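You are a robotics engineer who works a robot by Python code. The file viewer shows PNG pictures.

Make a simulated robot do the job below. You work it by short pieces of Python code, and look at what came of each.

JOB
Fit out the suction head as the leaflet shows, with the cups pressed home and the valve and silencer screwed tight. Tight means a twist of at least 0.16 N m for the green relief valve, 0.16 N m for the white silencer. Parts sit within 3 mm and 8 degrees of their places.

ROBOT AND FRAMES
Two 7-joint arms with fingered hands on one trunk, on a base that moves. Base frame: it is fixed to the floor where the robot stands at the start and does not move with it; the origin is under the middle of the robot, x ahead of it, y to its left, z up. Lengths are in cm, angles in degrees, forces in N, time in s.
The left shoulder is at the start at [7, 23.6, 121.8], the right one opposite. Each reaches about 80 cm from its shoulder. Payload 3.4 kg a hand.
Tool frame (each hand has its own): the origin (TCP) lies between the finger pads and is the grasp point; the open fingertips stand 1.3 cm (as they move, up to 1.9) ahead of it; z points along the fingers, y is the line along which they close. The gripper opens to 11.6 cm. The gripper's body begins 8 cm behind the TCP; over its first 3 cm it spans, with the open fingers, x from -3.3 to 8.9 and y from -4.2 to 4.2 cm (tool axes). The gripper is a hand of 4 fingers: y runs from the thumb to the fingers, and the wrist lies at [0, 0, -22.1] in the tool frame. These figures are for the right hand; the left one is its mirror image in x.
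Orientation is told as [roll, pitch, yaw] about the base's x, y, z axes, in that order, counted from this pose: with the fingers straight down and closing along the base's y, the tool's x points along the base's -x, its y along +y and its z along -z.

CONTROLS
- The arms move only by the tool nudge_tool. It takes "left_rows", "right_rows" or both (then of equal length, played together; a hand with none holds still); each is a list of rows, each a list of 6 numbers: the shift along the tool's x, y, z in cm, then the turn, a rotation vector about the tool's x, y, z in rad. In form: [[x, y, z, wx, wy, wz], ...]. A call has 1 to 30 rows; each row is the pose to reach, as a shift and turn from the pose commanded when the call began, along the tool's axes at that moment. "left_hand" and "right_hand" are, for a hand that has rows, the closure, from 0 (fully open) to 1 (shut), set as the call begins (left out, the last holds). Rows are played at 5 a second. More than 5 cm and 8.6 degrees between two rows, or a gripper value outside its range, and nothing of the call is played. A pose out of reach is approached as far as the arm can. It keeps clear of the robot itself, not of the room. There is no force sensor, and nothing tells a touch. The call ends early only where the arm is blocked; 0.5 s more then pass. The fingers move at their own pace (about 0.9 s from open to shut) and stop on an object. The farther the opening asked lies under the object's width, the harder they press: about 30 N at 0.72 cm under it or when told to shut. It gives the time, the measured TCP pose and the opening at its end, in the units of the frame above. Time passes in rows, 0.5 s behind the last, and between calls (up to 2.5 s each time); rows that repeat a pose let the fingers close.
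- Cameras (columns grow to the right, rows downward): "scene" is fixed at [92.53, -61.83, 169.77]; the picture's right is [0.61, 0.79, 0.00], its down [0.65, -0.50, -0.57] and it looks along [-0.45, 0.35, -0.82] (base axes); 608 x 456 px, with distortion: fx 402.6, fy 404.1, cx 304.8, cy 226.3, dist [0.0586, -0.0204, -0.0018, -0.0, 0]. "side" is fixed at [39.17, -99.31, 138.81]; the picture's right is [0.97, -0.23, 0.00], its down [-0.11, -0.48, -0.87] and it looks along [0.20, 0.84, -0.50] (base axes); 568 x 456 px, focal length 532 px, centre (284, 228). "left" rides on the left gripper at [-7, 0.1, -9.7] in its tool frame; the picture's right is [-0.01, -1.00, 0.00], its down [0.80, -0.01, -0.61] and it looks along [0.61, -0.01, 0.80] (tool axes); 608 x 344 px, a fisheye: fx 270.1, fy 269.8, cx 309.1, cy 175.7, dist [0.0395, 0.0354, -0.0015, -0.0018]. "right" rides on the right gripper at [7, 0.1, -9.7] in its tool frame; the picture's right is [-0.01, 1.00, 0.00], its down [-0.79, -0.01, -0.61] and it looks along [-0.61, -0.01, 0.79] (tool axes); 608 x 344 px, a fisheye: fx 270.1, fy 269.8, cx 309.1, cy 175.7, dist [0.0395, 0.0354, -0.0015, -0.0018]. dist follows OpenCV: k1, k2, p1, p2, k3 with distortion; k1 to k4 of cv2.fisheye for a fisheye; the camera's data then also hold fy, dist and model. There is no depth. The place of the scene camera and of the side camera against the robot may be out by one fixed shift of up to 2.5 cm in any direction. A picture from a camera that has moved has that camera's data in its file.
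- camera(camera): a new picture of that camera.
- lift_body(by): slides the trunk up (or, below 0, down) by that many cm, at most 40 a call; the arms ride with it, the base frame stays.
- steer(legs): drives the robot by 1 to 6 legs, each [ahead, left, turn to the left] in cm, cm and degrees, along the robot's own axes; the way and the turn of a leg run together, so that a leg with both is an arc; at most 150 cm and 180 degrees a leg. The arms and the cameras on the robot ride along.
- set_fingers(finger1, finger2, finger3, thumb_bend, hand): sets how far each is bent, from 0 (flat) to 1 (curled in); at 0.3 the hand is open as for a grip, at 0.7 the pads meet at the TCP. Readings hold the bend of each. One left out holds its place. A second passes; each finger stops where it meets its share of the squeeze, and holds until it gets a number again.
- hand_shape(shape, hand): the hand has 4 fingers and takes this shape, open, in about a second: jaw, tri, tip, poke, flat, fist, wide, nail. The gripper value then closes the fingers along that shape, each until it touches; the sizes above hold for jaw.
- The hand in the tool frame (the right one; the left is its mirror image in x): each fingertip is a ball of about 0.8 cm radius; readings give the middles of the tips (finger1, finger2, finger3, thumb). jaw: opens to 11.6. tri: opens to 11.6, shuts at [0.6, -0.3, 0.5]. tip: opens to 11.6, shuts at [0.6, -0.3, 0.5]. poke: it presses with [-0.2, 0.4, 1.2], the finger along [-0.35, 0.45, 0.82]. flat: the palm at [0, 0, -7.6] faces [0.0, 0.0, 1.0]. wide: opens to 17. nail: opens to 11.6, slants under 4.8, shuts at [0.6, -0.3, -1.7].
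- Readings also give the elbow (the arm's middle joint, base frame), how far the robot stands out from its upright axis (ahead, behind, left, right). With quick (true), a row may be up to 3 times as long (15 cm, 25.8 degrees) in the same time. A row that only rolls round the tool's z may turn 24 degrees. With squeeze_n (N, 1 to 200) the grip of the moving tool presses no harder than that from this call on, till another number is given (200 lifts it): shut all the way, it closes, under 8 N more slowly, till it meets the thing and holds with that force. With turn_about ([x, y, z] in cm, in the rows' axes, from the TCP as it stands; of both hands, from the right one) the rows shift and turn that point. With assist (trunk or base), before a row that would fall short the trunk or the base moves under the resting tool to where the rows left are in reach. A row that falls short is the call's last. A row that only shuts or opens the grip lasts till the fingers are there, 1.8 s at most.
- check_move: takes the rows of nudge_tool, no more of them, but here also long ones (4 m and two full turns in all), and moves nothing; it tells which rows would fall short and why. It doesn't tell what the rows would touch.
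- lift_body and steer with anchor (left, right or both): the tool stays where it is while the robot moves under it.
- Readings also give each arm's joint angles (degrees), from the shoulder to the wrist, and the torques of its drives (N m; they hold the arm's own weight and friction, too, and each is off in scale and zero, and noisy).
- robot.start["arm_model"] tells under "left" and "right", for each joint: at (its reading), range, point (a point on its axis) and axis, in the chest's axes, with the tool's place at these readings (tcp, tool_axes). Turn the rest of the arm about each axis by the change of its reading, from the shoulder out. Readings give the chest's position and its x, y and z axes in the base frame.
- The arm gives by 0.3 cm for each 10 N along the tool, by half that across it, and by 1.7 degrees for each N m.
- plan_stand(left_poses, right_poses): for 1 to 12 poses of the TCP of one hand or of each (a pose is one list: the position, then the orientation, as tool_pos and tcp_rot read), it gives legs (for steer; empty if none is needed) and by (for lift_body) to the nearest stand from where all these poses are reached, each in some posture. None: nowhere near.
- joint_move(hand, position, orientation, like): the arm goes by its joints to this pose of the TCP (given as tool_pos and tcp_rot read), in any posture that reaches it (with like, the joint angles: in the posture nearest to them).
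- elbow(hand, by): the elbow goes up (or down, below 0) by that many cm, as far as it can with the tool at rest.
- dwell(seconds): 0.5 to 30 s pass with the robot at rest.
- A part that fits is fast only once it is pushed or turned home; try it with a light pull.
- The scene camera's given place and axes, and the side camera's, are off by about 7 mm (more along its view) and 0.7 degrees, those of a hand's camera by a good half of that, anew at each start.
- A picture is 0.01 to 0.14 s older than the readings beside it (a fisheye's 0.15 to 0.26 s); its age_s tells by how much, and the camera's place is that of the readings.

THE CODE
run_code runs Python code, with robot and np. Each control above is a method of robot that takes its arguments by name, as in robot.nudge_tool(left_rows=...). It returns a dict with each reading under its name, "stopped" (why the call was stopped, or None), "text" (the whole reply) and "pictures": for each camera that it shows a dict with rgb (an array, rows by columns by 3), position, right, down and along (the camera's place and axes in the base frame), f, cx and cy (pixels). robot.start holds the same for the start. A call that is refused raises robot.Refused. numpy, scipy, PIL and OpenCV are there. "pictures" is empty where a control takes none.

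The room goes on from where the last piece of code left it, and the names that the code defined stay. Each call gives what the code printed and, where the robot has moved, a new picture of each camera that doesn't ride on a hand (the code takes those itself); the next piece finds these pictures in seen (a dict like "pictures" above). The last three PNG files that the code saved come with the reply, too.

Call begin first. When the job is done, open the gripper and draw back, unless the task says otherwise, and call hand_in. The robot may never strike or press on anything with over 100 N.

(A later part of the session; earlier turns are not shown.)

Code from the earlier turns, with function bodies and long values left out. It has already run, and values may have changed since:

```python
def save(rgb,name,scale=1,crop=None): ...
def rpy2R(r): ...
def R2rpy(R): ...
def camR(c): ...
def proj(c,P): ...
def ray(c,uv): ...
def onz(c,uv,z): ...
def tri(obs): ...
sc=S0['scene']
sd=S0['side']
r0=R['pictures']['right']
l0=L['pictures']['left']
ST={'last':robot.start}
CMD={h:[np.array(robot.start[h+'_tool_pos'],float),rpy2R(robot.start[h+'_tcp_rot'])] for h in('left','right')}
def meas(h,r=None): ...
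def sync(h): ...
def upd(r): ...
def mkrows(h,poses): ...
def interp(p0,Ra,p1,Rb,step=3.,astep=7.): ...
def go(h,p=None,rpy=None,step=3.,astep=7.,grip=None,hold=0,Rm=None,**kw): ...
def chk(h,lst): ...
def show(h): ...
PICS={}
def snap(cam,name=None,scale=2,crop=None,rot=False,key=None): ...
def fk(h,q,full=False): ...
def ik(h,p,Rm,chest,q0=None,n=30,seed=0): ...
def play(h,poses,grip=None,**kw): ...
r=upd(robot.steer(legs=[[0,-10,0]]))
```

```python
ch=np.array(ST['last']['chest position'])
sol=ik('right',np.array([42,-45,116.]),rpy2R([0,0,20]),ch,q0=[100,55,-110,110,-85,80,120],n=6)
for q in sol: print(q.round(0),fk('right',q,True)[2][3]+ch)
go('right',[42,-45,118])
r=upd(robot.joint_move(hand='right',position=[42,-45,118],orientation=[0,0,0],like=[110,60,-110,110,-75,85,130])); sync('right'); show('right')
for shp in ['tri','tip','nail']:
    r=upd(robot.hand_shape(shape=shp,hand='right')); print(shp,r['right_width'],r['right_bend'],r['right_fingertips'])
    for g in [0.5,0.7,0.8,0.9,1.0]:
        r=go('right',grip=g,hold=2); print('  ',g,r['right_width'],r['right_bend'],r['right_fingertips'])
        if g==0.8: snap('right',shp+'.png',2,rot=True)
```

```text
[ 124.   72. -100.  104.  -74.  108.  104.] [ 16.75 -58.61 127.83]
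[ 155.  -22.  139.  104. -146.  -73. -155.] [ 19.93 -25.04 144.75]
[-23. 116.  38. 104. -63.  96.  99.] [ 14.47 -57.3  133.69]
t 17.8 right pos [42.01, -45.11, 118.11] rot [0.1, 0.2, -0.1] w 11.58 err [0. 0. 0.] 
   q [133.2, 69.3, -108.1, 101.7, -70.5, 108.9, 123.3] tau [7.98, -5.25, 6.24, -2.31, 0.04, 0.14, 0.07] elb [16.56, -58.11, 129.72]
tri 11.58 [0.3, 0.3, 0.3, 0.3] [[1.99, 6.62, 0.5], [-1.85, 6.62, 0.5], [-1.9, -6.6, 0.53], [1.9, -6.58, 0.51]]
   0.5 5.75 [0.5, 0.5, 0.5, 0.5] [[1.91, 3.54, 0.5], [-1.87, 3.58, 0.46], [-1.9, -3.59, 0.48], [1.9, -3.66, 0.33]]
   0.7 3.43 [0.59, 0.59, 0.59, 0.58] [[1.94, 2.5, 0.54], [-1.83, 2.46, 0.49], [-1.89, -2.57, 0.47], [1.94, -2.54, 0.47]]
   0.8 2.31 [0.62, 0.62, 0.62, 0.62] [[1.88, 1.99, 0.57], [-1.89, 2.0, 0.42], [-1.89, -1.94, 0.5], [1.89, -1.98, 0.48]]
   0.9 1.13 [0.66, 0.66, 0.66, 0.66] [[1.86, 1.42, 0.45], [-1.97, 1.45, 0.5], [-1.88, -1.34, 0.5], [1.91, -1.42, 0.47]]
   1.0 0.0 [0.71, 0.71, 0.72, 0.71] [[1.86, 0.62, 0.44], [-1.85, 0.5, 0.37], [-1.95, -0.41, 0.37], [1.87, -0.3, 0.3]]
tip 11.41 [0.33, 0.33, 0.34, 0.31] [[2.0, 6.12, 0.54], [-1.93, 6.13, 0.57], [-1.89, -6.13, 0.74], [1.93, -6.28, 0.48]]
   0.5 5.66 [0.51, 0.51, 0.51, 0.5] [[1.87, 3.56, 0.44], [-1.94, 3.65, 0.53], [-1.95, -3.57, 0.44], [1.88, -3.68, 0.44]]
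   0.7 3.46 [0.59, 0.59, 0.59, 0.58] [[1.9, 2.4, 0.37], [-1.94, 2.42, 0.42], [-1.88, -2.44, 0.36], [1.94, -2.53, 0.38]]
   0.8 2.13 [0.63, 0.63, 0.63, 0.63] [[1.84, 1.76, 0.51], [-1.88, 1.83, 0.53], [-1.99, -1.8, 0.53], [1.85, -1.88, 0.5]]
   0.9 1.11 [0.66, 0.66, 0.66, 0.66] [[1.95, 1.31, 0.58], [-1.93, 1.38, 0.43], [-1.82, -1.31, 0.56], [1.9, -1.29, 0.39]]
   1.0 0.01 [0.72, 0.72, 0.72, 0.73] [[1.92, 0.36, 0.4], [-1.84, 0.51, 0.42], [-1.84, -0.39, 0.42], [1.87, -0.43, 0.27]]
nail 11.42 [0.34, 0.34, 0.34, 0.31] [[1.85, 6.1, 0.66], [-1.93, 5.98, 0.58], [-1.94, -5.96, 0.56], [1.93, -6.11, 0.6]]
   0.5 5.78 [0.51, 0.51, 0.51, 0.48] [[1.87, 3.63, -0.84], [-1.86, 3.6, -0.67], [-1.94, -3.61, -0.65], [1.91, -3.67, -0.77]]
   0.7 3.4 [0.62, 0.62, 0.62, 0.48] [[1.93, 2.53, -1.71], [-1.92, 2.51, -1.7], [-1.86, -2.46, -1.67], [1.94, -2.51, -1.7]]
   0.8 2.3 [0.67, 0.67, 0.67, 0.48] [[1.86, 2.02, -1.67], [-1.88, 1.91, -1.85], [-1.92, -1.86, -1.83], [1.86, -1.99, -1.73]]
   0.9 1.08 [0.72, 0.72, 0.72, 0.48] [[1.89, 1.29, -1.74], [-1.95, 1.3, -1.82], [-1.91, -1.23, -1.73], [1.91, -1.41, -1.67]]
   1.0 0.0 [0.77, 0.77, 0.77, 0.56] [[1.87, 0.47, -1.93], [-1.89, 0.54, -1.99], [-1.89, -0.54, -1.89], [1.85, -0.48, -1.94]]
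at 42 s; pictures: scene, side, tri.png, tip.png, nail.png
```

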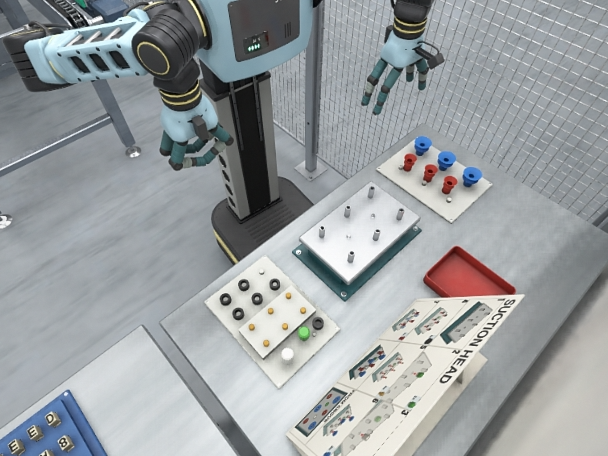

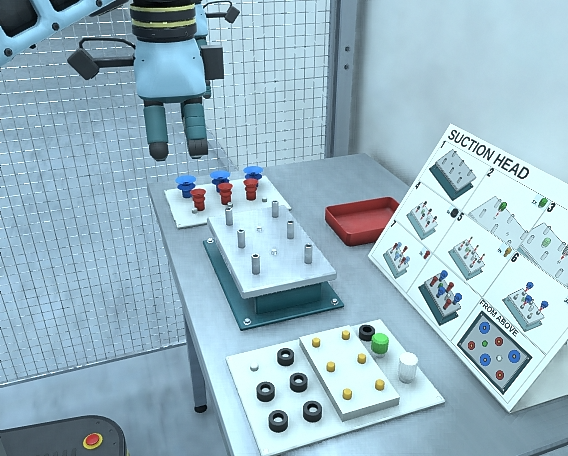

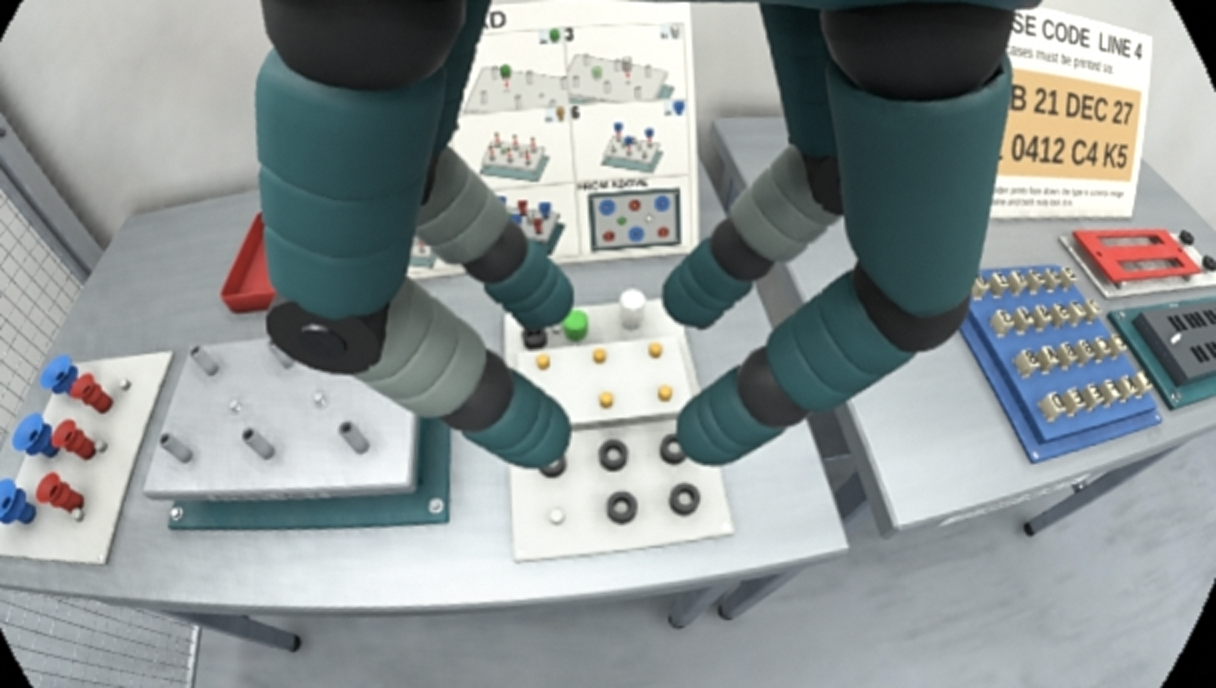

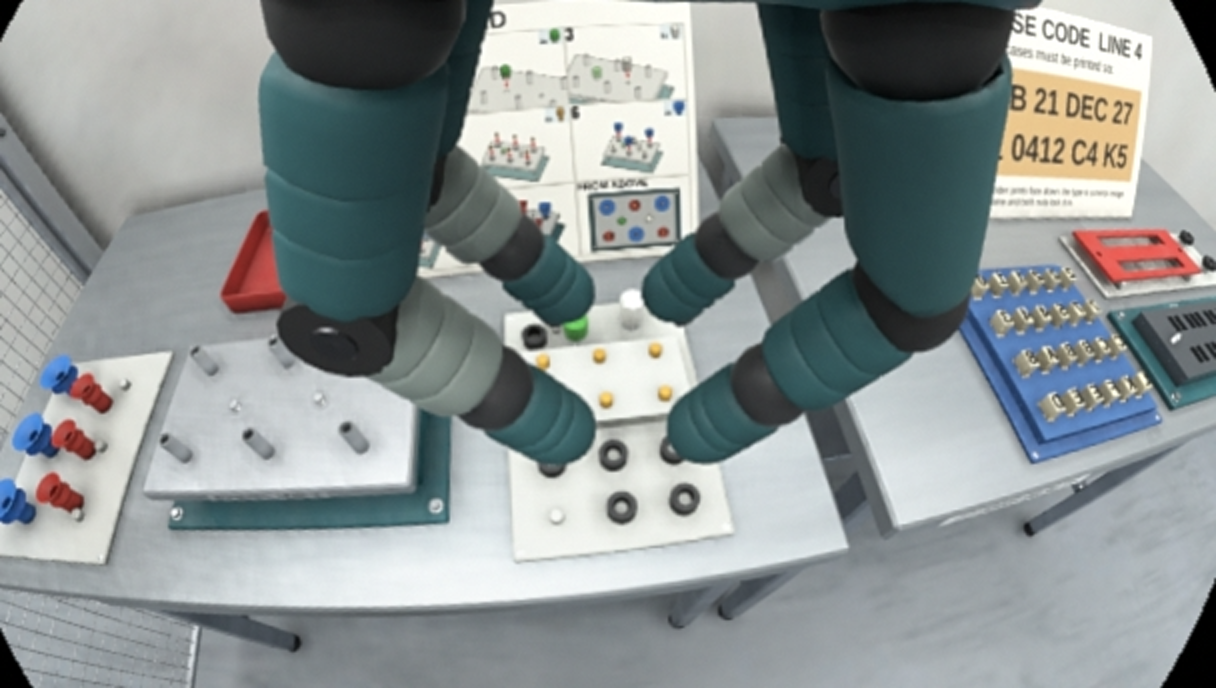

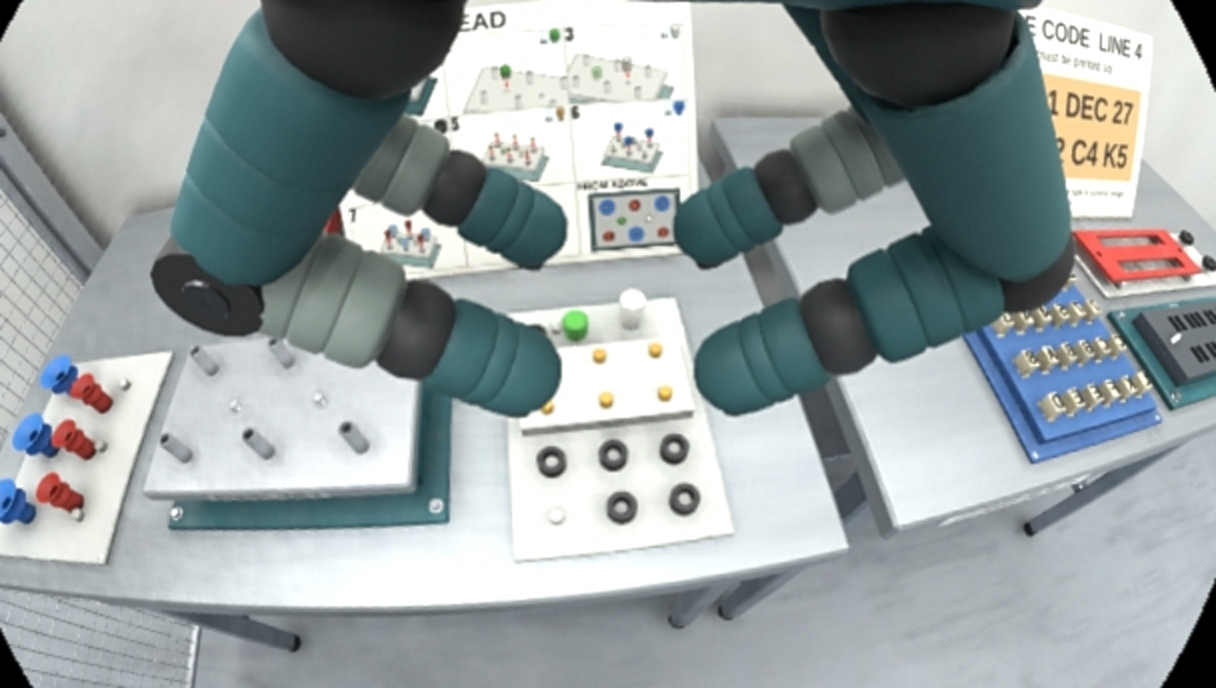

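```python
r=upd(robot.hand_shape(shape='jaw',hand='right'))
for g in [0.5,0.8,0.92]:
    r=go('right',grip=g,hold=2); print('  ',g,r['right_width'],r['right_bend'],r['right_fingertips'])
    if g==0.8: snap('right','jaw.png',2,rot=True)
go('right',grip=0)
go('left',[43,4,118],step=2); show('left'); print(ST['last']['stands out'])
r=upd(robot.steer(legs=[[16,0,0]])); print(r['text'])
sync('left'); sync('right')
snap('right','r.png',2.5,rot=True,key='a0')
```

```text
0.5 5.73 [0.5, 0.5, 0.5, 0.51] [[1.88, 3.73, 0.45], [-1.89, 3.66, 0.5], [-1.91, -3.6, 0.54], [1.93, -3.65, 0.52]]
   0.8 2.21 [0.63, 0.63, 0.63, 0.62] [[1.88, 1.88, 0.39], [-1.9, 1.85, 0.49], [-1.83, -1.89, 0.51], [1.88, -1.85, 0.56]]
   0.92 0.78 [0.68, 0.68, 0.68, 0.67] [[1.95, 1.1, 0.35], [-1.86, 1.26, 0.46], [-1.86, -1.14, 0.33], [1.86, -1.11, 0.48]]
t 50.2 left pos [42.96, 3.86, 118.01] rot [0.2, -0.4, -0.2] w 11.6 err [-0.04 -0.14  0.01] 
   q [113.9, 40.3, -85.8, 101.5, -68.2, 105.0, -25.4] tau [12.11, -0.19, 4.99, -0.9, 0.16, 0.1, -0.04] elb [27.88, 29.23, 131.42]
[52.4, 26.3, 45.5, 55.1]
t: 52.6
left_tool_pos: [58.69, 3.92, 118.1]
left_tcp_rot: [0.2, -0.4, -0.2]
left_width: 11.6
left_shape: jaw
left_bend: [0.3, 0.3, 0.3, 0.3]
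left_fingertips: [[-1.92, 6.6, 0.52], [1.92, 6.55, 0.54], [1.94, -6.59, 0.5], [-1.92, -6.59, 0.5]]
left_joint angles: [113.9, 40.4, -85.7, 101.6, -68.1, 105.1, -25.3]
left_joint torques: [11.47, -0.47, 4.82, -1.51, 0.01, -0.05, -0.01]
left_elbow: [43.6, 29.37, 131.38]
right_tool_pos: [57.85, -45.05, 117.93]
right_tcp_rot: [0.2, 0.2, -0.1]
right_width: 11.61
right_shape: jaw
right_bend: [0.3, 0.3, 0.3, 0.3]
right_fingertips: [[1.93, 6.61, 0.48], [-1.89, 6.62, 0.47], [-1.96, -6.58, 0.5], [1.92, -6.6, 0.49]]
right_joint angles: [133.1, 69.3, -108.1, 101.8, -70.5, 108.8, 123.3]
right_joint torques: [7.59, -6.19, 5.75, -2.27, 0.04, -0.03, 0.06]
right_elbow: [32.54, -58.16, 129.9]
trunk travel left (down, up): [-72.6, 21.4]
robot x, y, heading: [15.99, -9.5, -0.1]
stands out: [52.2, 26.3, 45.5, 55.1]
chest position: [16.12, -10.12, 121.89]
chest axes: [[1.0, -0.0026, -0.0017], [0.0026, 1.0, 0.0007], [0.0017, -0.0007, 1.0]]
at 53 s; pictures: scene, side, jaw.png, r.png
```

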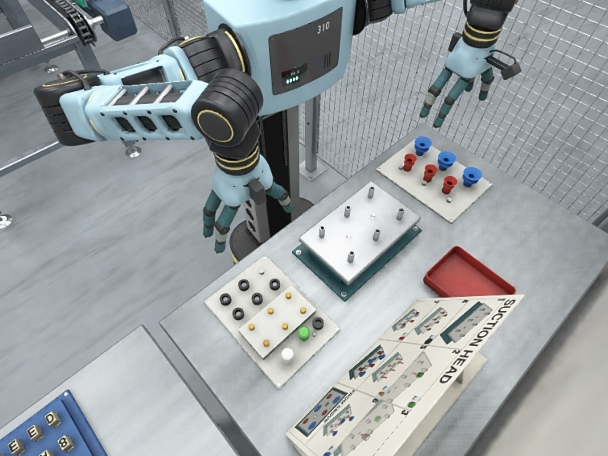

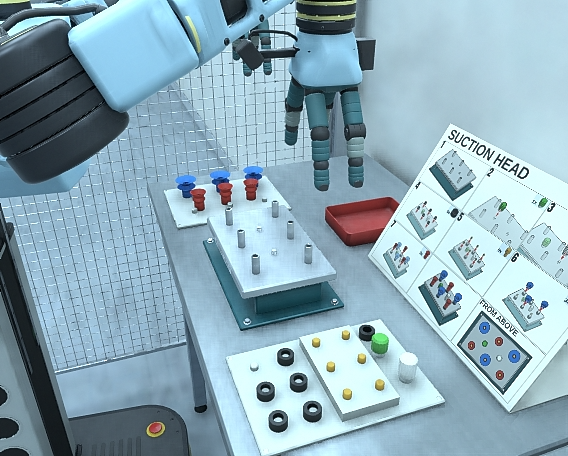

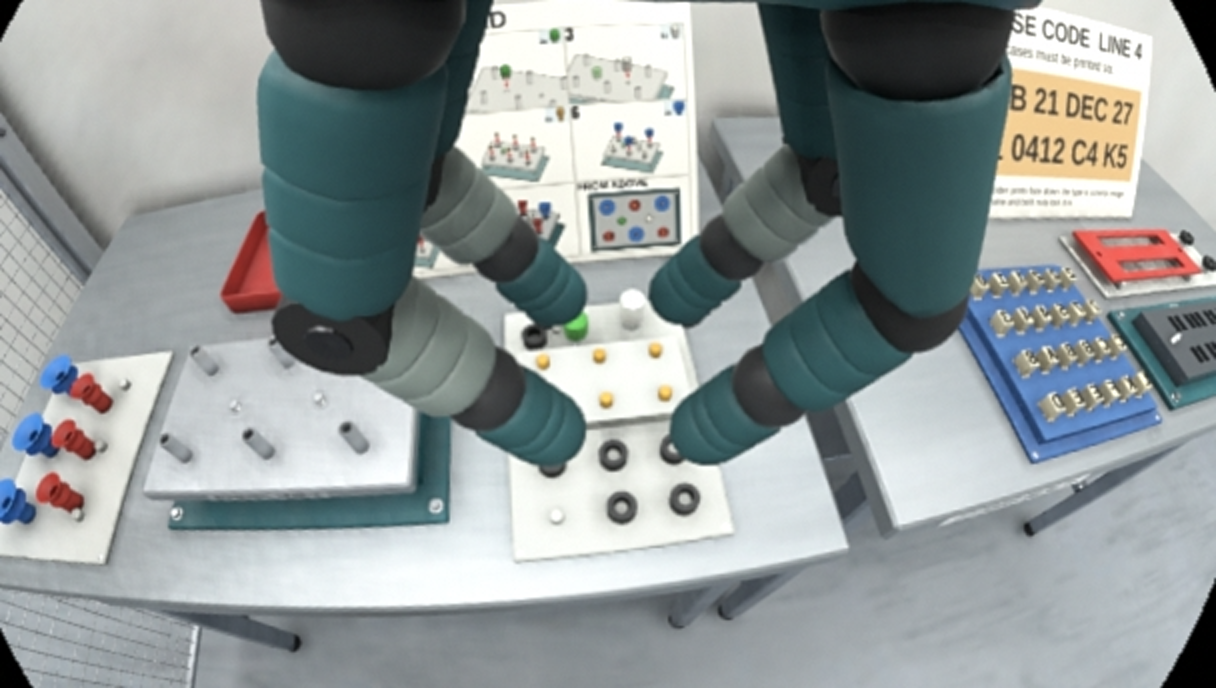

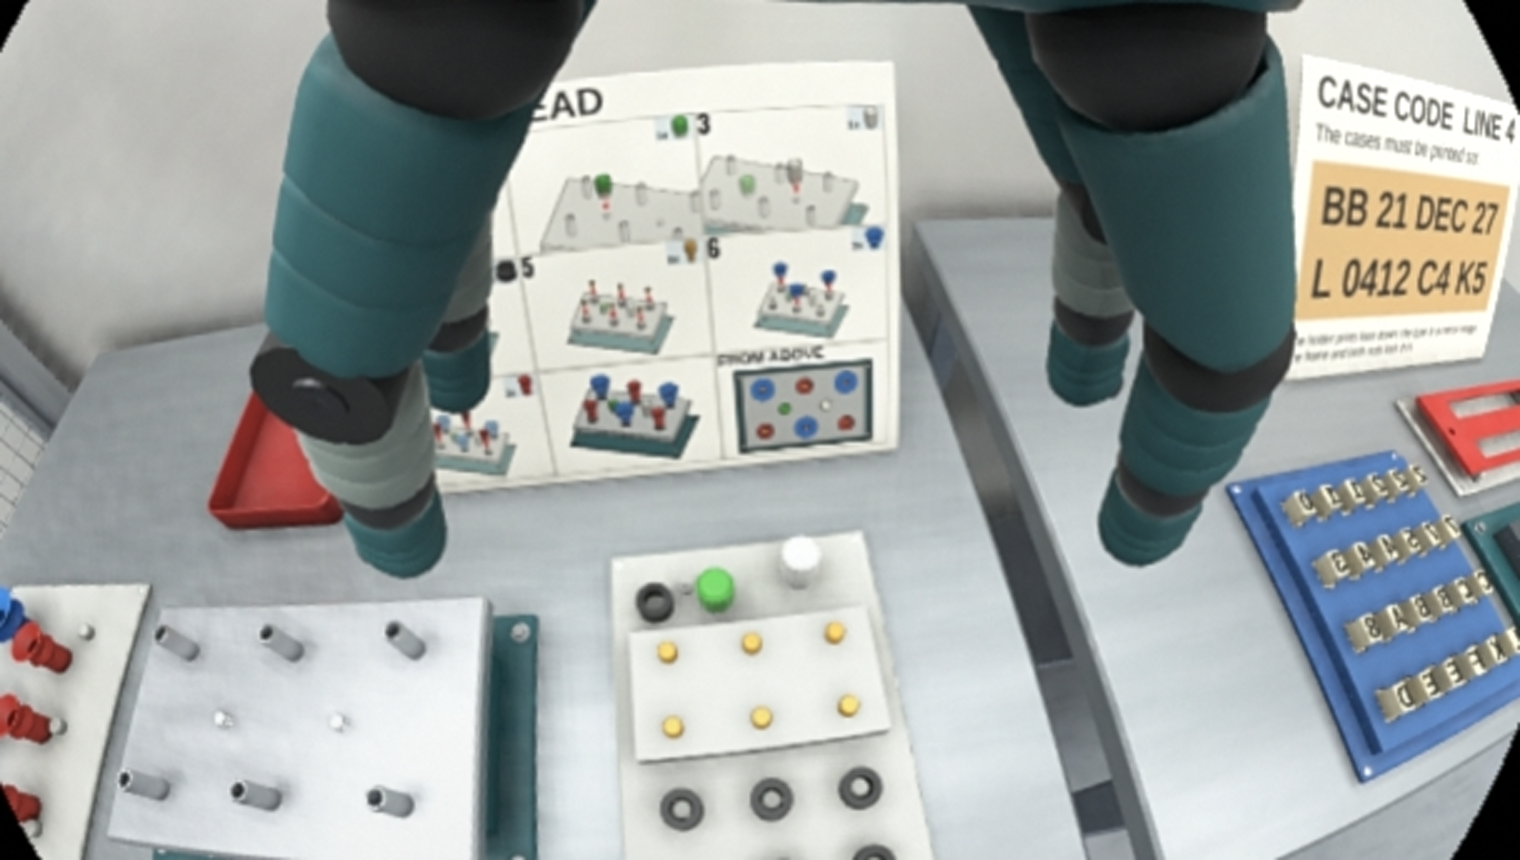

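```python
def view(h,p,o,key,**kw):
    go(h,p,o,step=4,astep=8,hold=2); c=snap(h,key=key); r=ST['last']
    print(key,r[h+'_tool_pos'],r[h+'_tcp_rot'],'err',meas(h)[0]-CMD[h][0],r[h+'_joint angles'],r[h+'_elbow'],r['chest position']); return c
view('right',[52,-45,96],[0,0,0],'t1')
view('right',[60,-45,94],[0,0,0],'t2')
view('right',[67,-44,94],[0,0,0],'t3')
for k in ['t1','t2','t3']: save(PICS[k]['rgb'][::-1,::-1],k+'.png',2.5)
```

```text
t1 [52.1, -45.08, 95.9] [-0.3, 0.0, -0.1] err [ 0.1  -0.08 -0.1 ] [110.8, 88.7, -118.3, 126.2, -94.3, 83.7, 127.6] [26.12, -61.04, 121.73] [16.14, -10.09, 121.95]
t2 [60.02, -44.97, 94.07] [-0.3, 0.1, -0.1] err [0.02 0.03 0.07] [104.7, 71.5, -117.6, 106.6, -89.6, 75.7, 123.8] [33.81, -58.92, 123.88] [16.15, -10.2, 122.33]
t3 [67.06, -44.1, 94.21] [-0.3, 0.0, -0.1] err [ 0.06 -0.1   0.21] [100.2, 57.6, -114.3, 88.3, -84.1, 74.6, 118.7] [39.95, -55.49, 124.34] [16.17, -10.2, 122.32]
at 57 s; pictures: scene, side, t1.png, t2.png, t3.png
```

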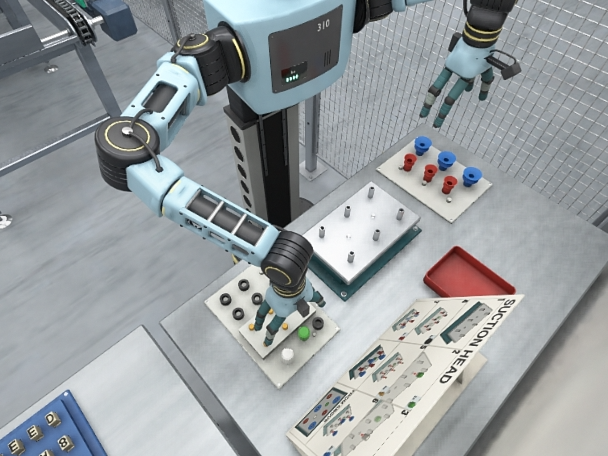

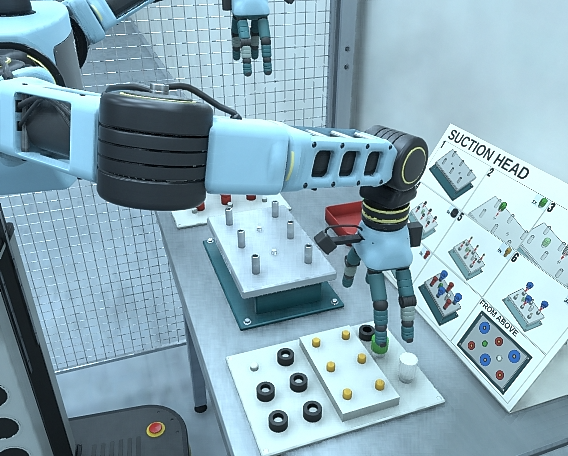

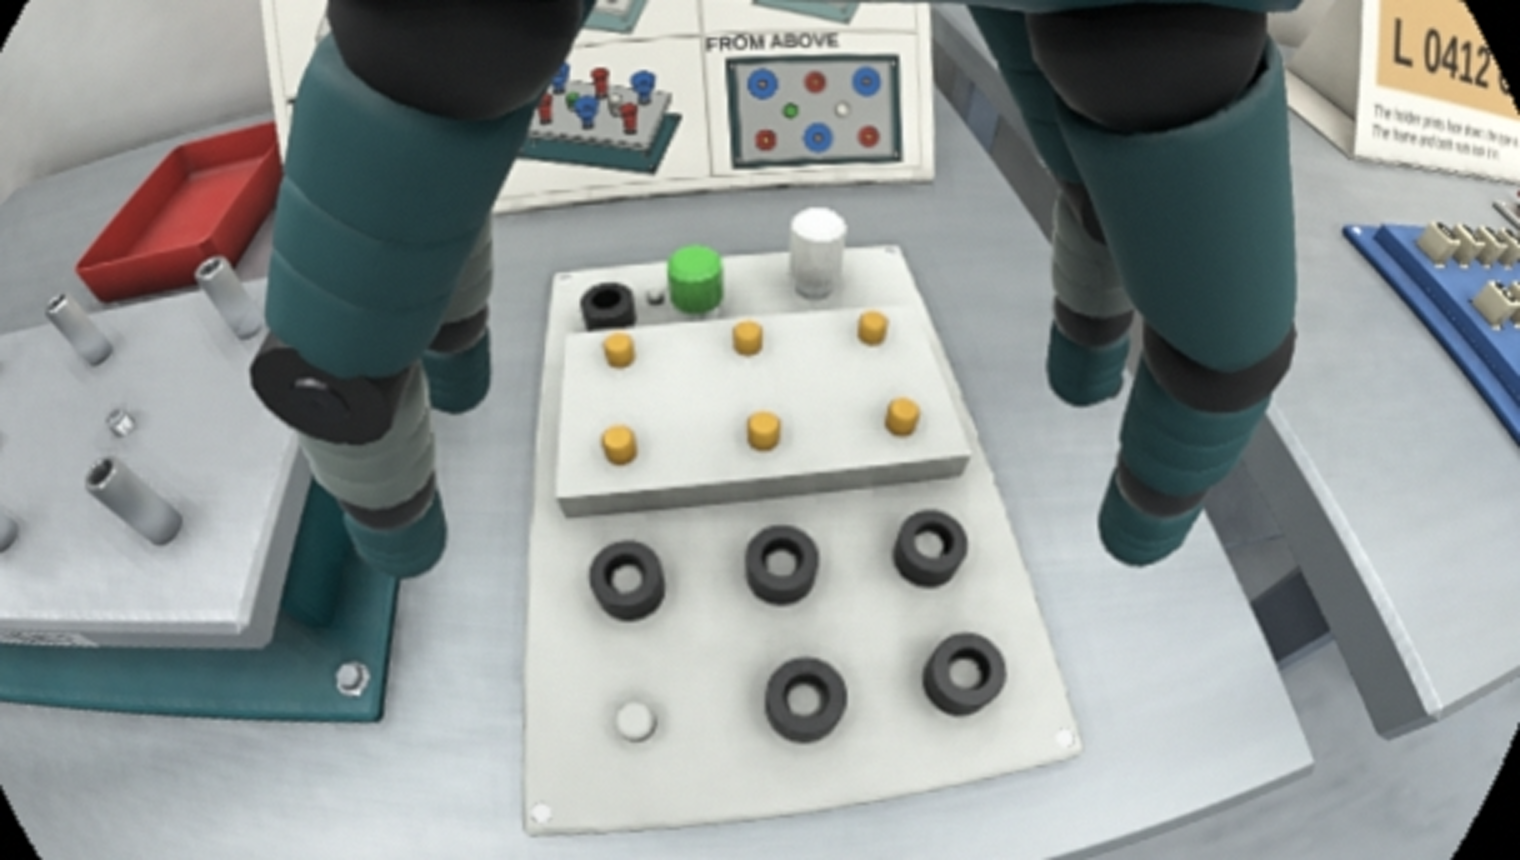

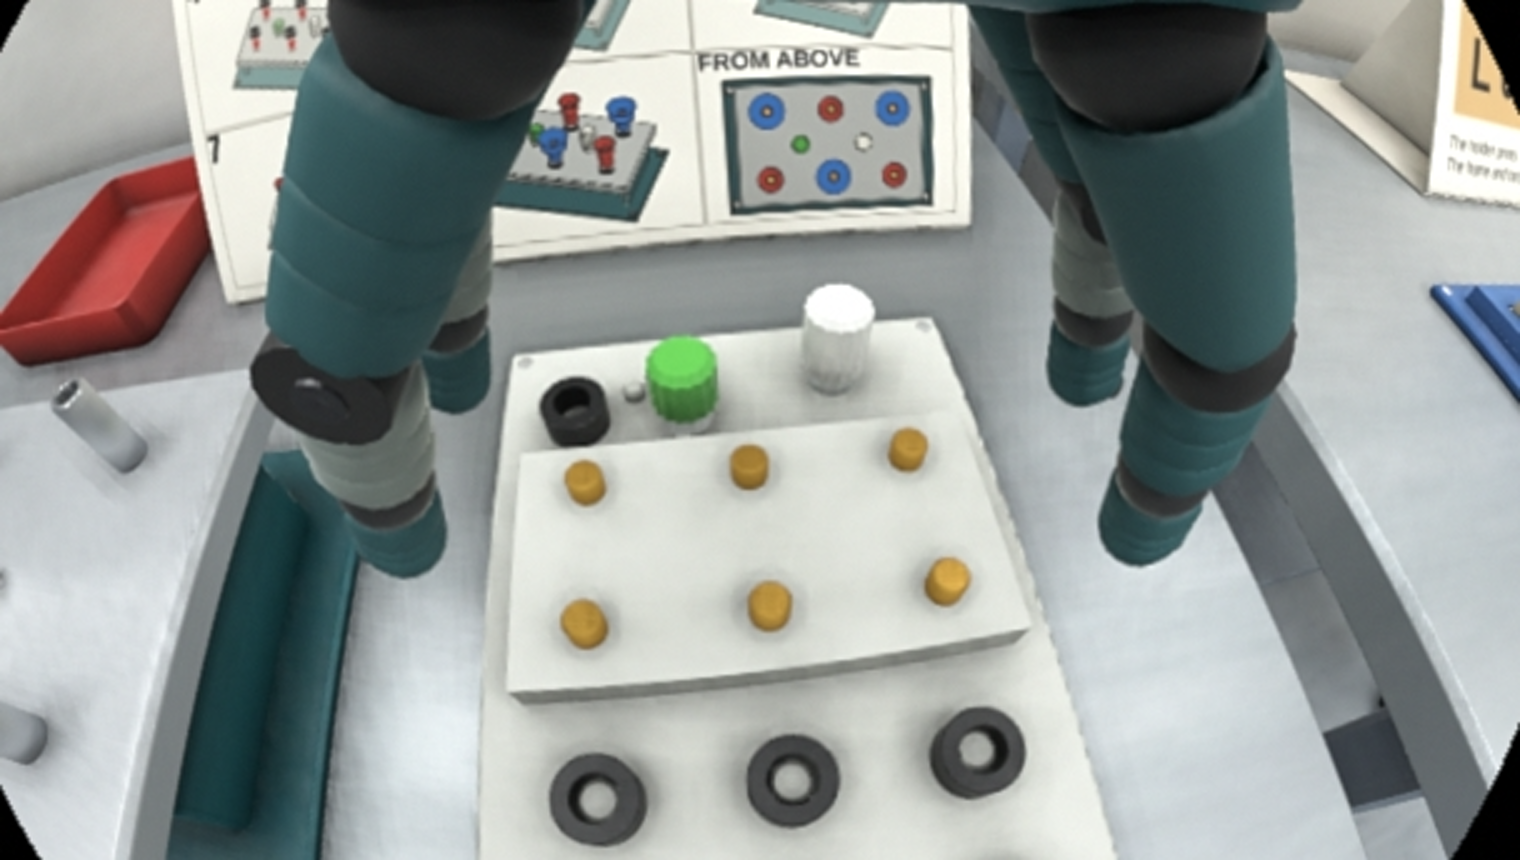

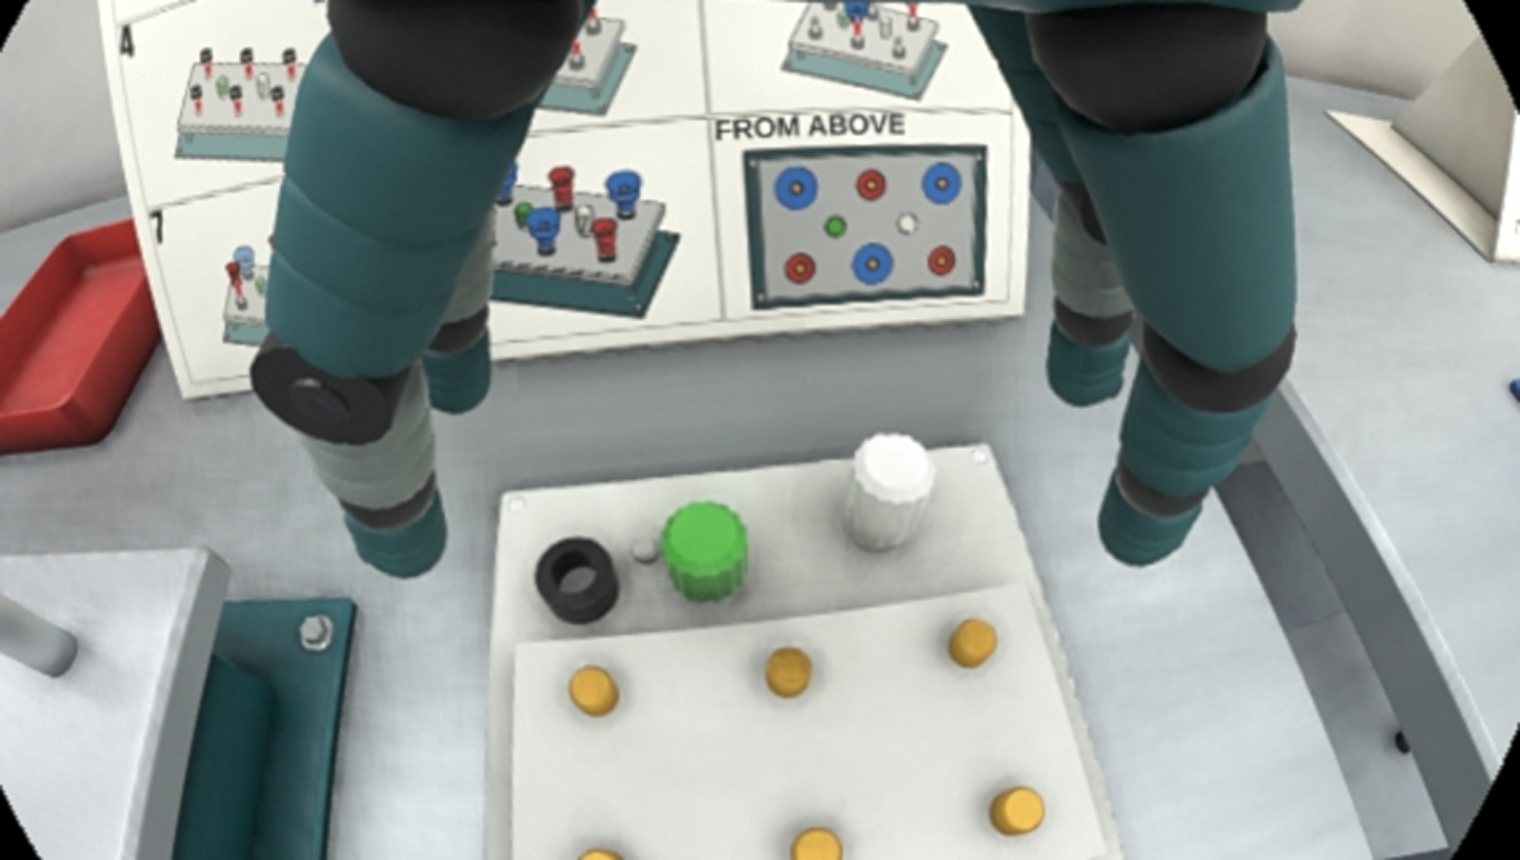

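```python
view('right',[66,-45,95],[0,0,45],'t4')
view('right',[62,-46,95],[0,0,90],'t5')
view('right',[54,-46,95],[0,0,90],'t6')
for k in ['t4','t5','t6']: save(PICS[k]['rgb'][::-1,::-1],k+'.png',2.5)
```

```text
t4 [66.15, -44.99, 95.18] [0.1, -0.1, 44.8] err [0.15 0.01 0.18] [103.4, 60.5, -115.5, 90.7, -83.4, 76.1, 73.0] [38.53, -55.95, 124.26] [16.32, -10.07, 121.87]
t5 [62.12, -46.06, 95.24] [-0.3, 0.1, 90.0] err [ 0.12 -0.06  0.24] [103.5, 69.8, -113.9, 101.5, -87.9, 77.9, 30.4] [34.8, -58.61, 123.51] [16.29, -10.07, 121.87]
t6 [54.15, -46.13, 95.2] [-0.3, 0.1, 89.9] err [ 0.15 -0.13  0.2 ] [104.3, 85.9, -113.2, 120.9, -94.1, 81.7, 35.0] [27.51, -60.93, 121.94] [16.27, -10.08, 121.87]
at 62 s; pictures: scene, side, t4.png, t5.png, t6.png
```

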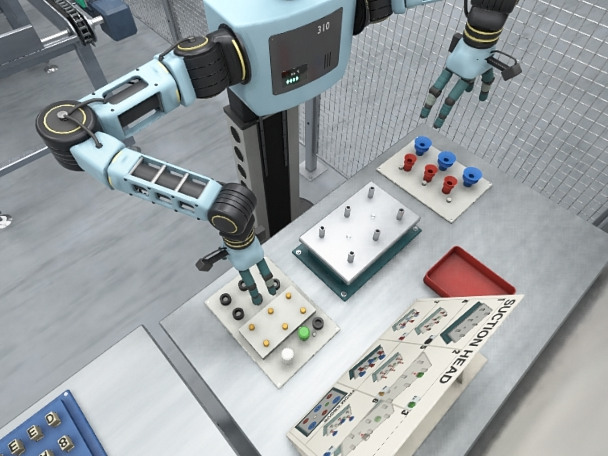

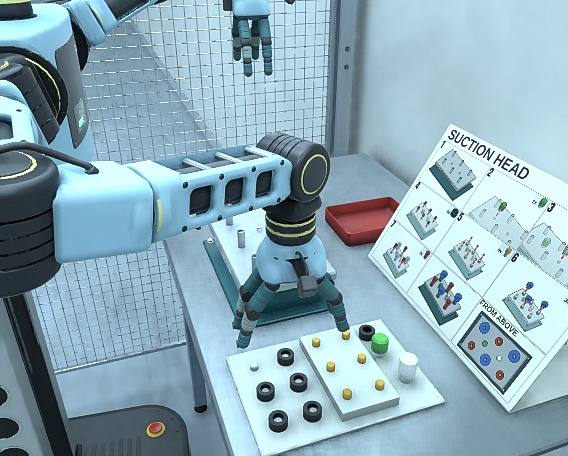

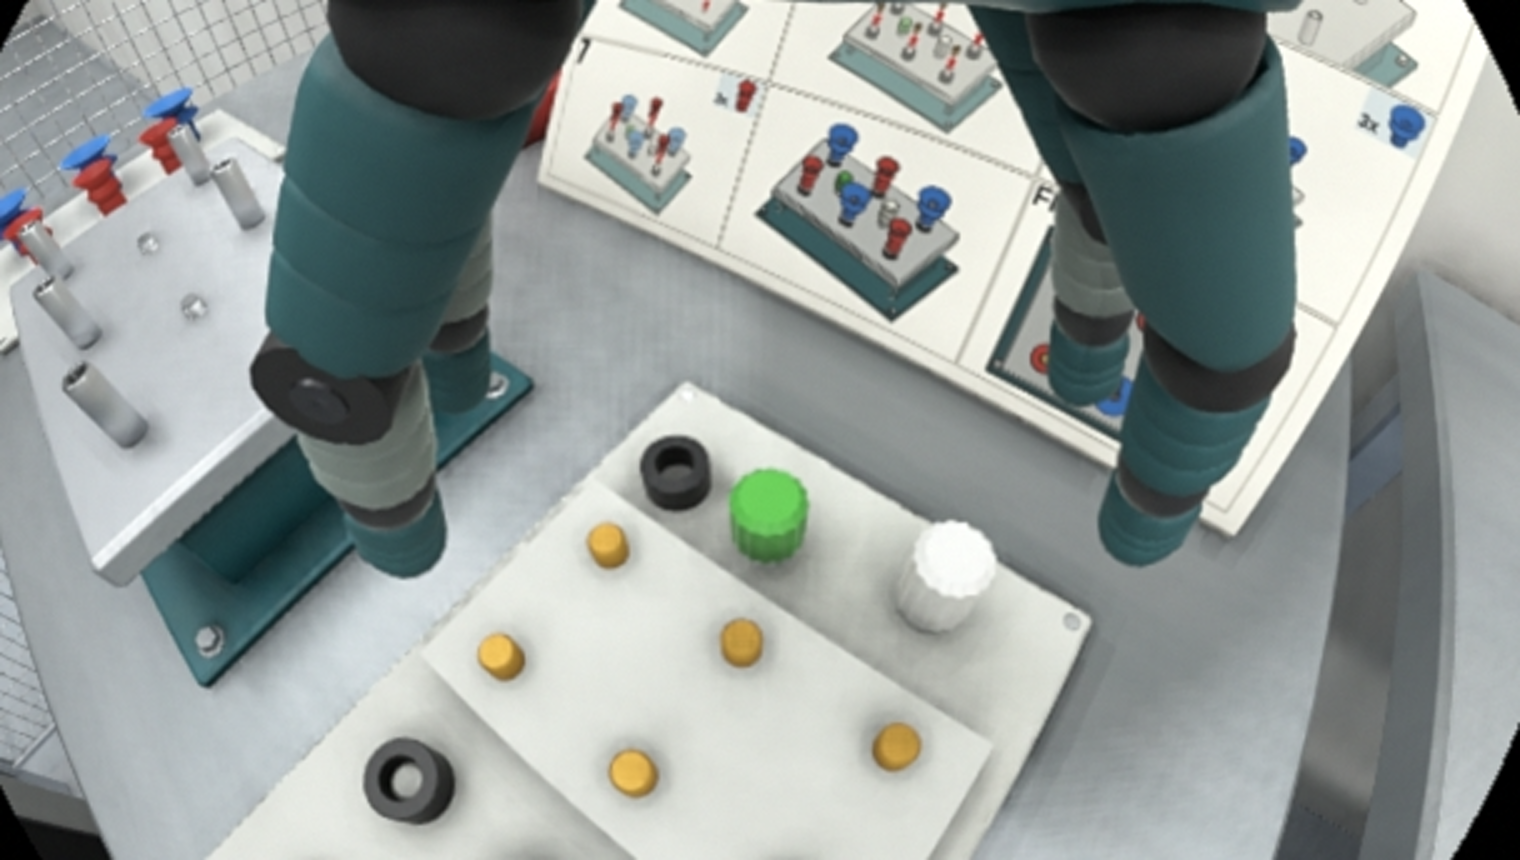

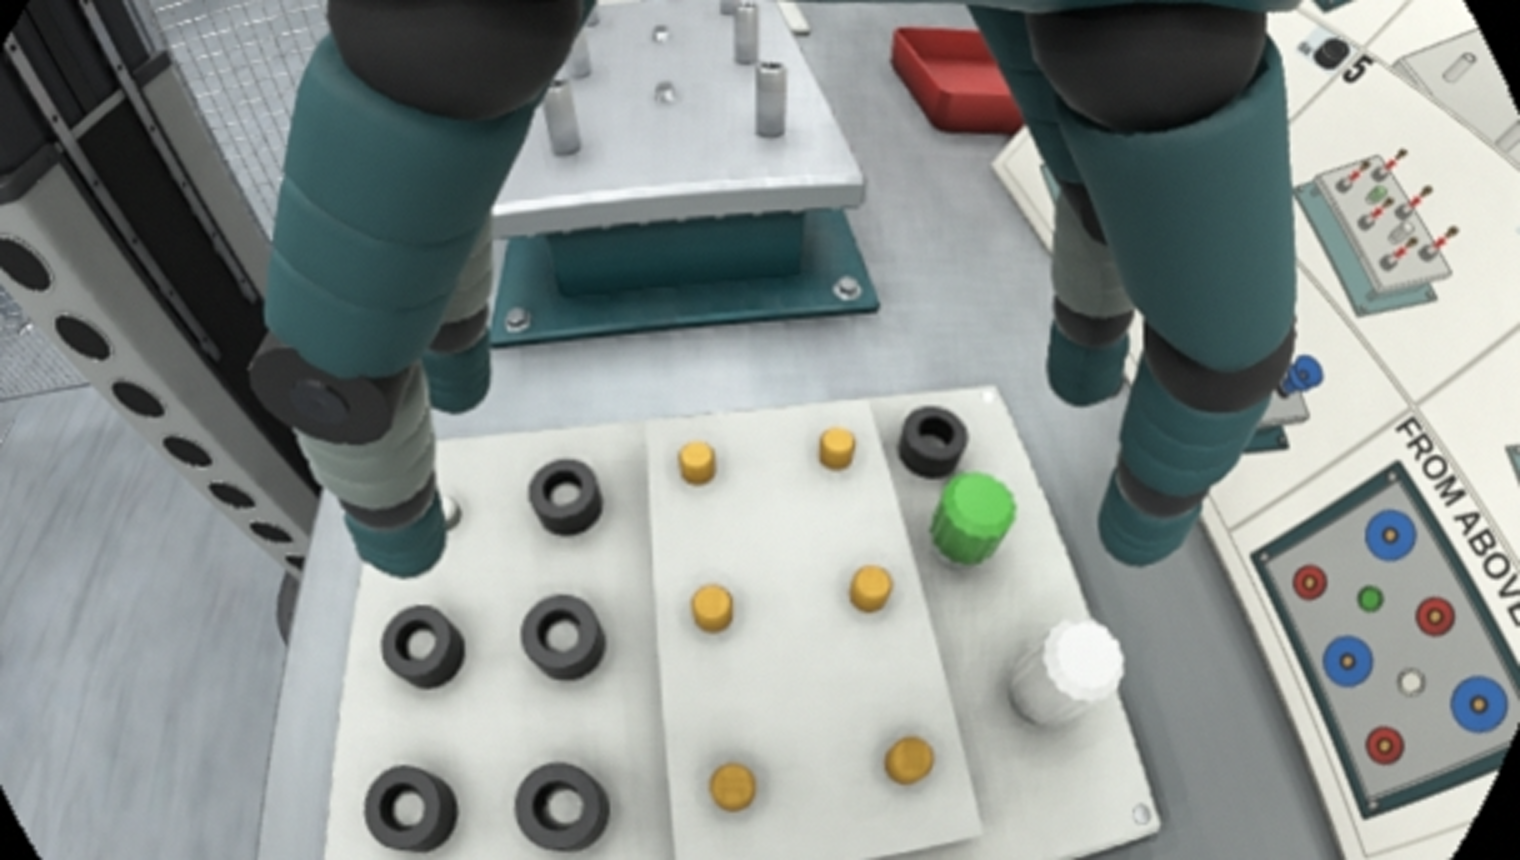

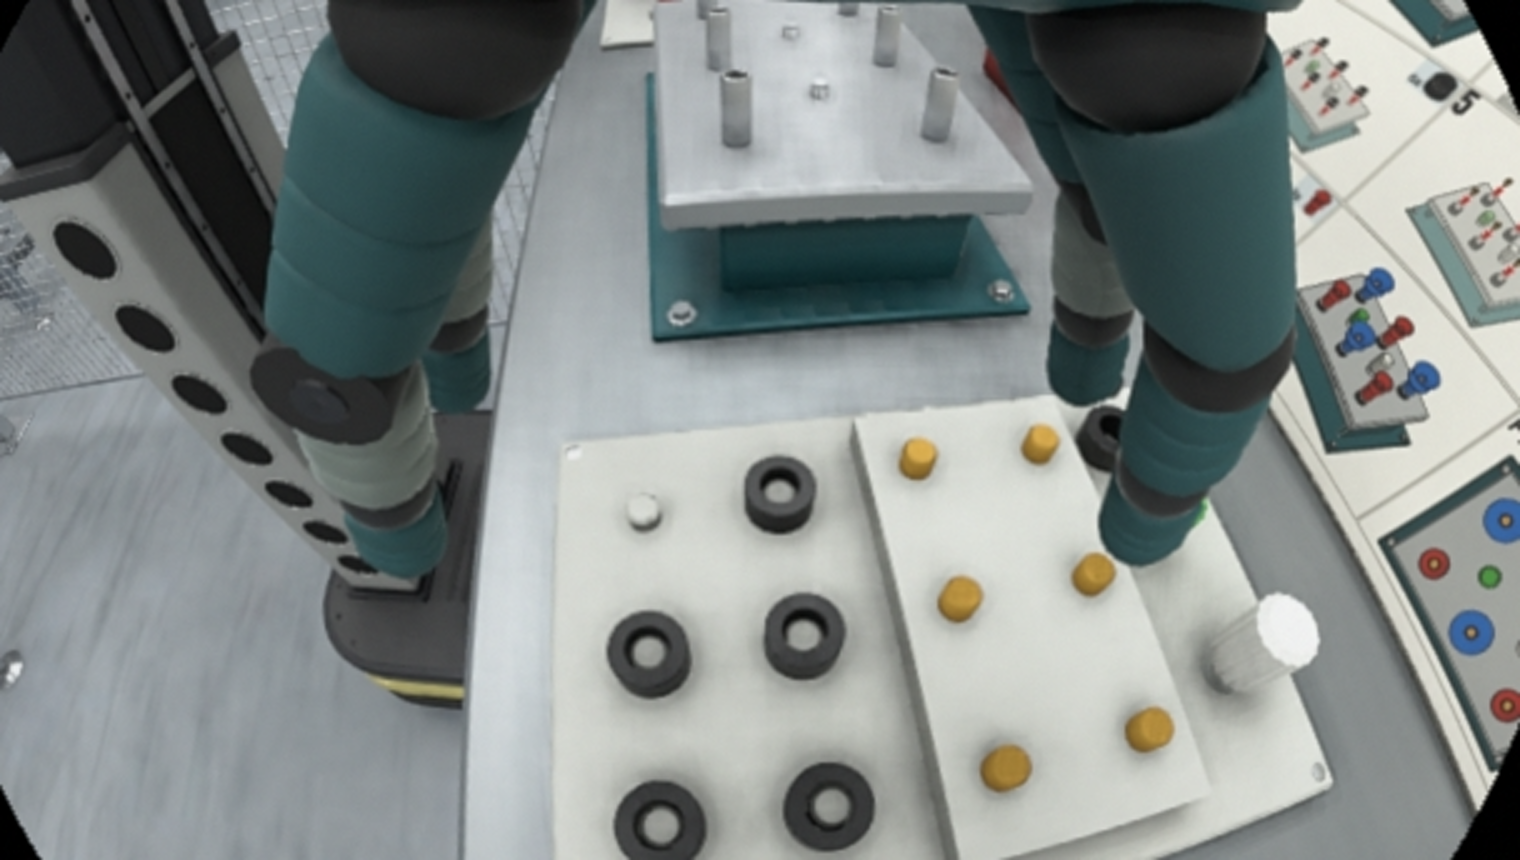

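```python
go('right',[54,-42,101])
view('right',[57,-20,98],[0,0,90],'h1')
view('right',[57,-14,98],[0,0,45],'h2')
view('right',[59,-17,98],[0,0,0],'h3')
for k in ['h1','h2','h3']: save(PICS[k]['rgb'][::-1,::-1],k+'.png',2.5)
```

```text
h1 [57.15, -20.01, 98.21] [-0.3, 0.1, 89.9] err [ 0.15 -0.01  0.21] [104.3, 36.6, -107.7, 113.7, -83.3, 77.3, 74.5] [46.2, -47.64, 126.74] [16.28, -10.04, 121.86]
h2 [57.05, -14.16, 98.01] [-0.2, 0.1, 45.1] err [ 0.05 -0.16  0.01] [103.8, 24.3, -107.3, 106.7, -81.2, 75.7, 124.2] [48.12, -42.44, 127.42] [16.26, -9.88, 121.98]
h3 [59.21, -17.13, 97.92] [-0.1, -0.2, -0.2] err [ 0.21 -0.13 -0.08] [106.7, 28.2, -111.0, 105.5, -79.2, 74.0, 163.1] [47.5, -44.21, 127.85] [16.28, -10.03, 121.84]
at 69 s; pictures: scene, side, h1.png, h2.png, h3.png
```

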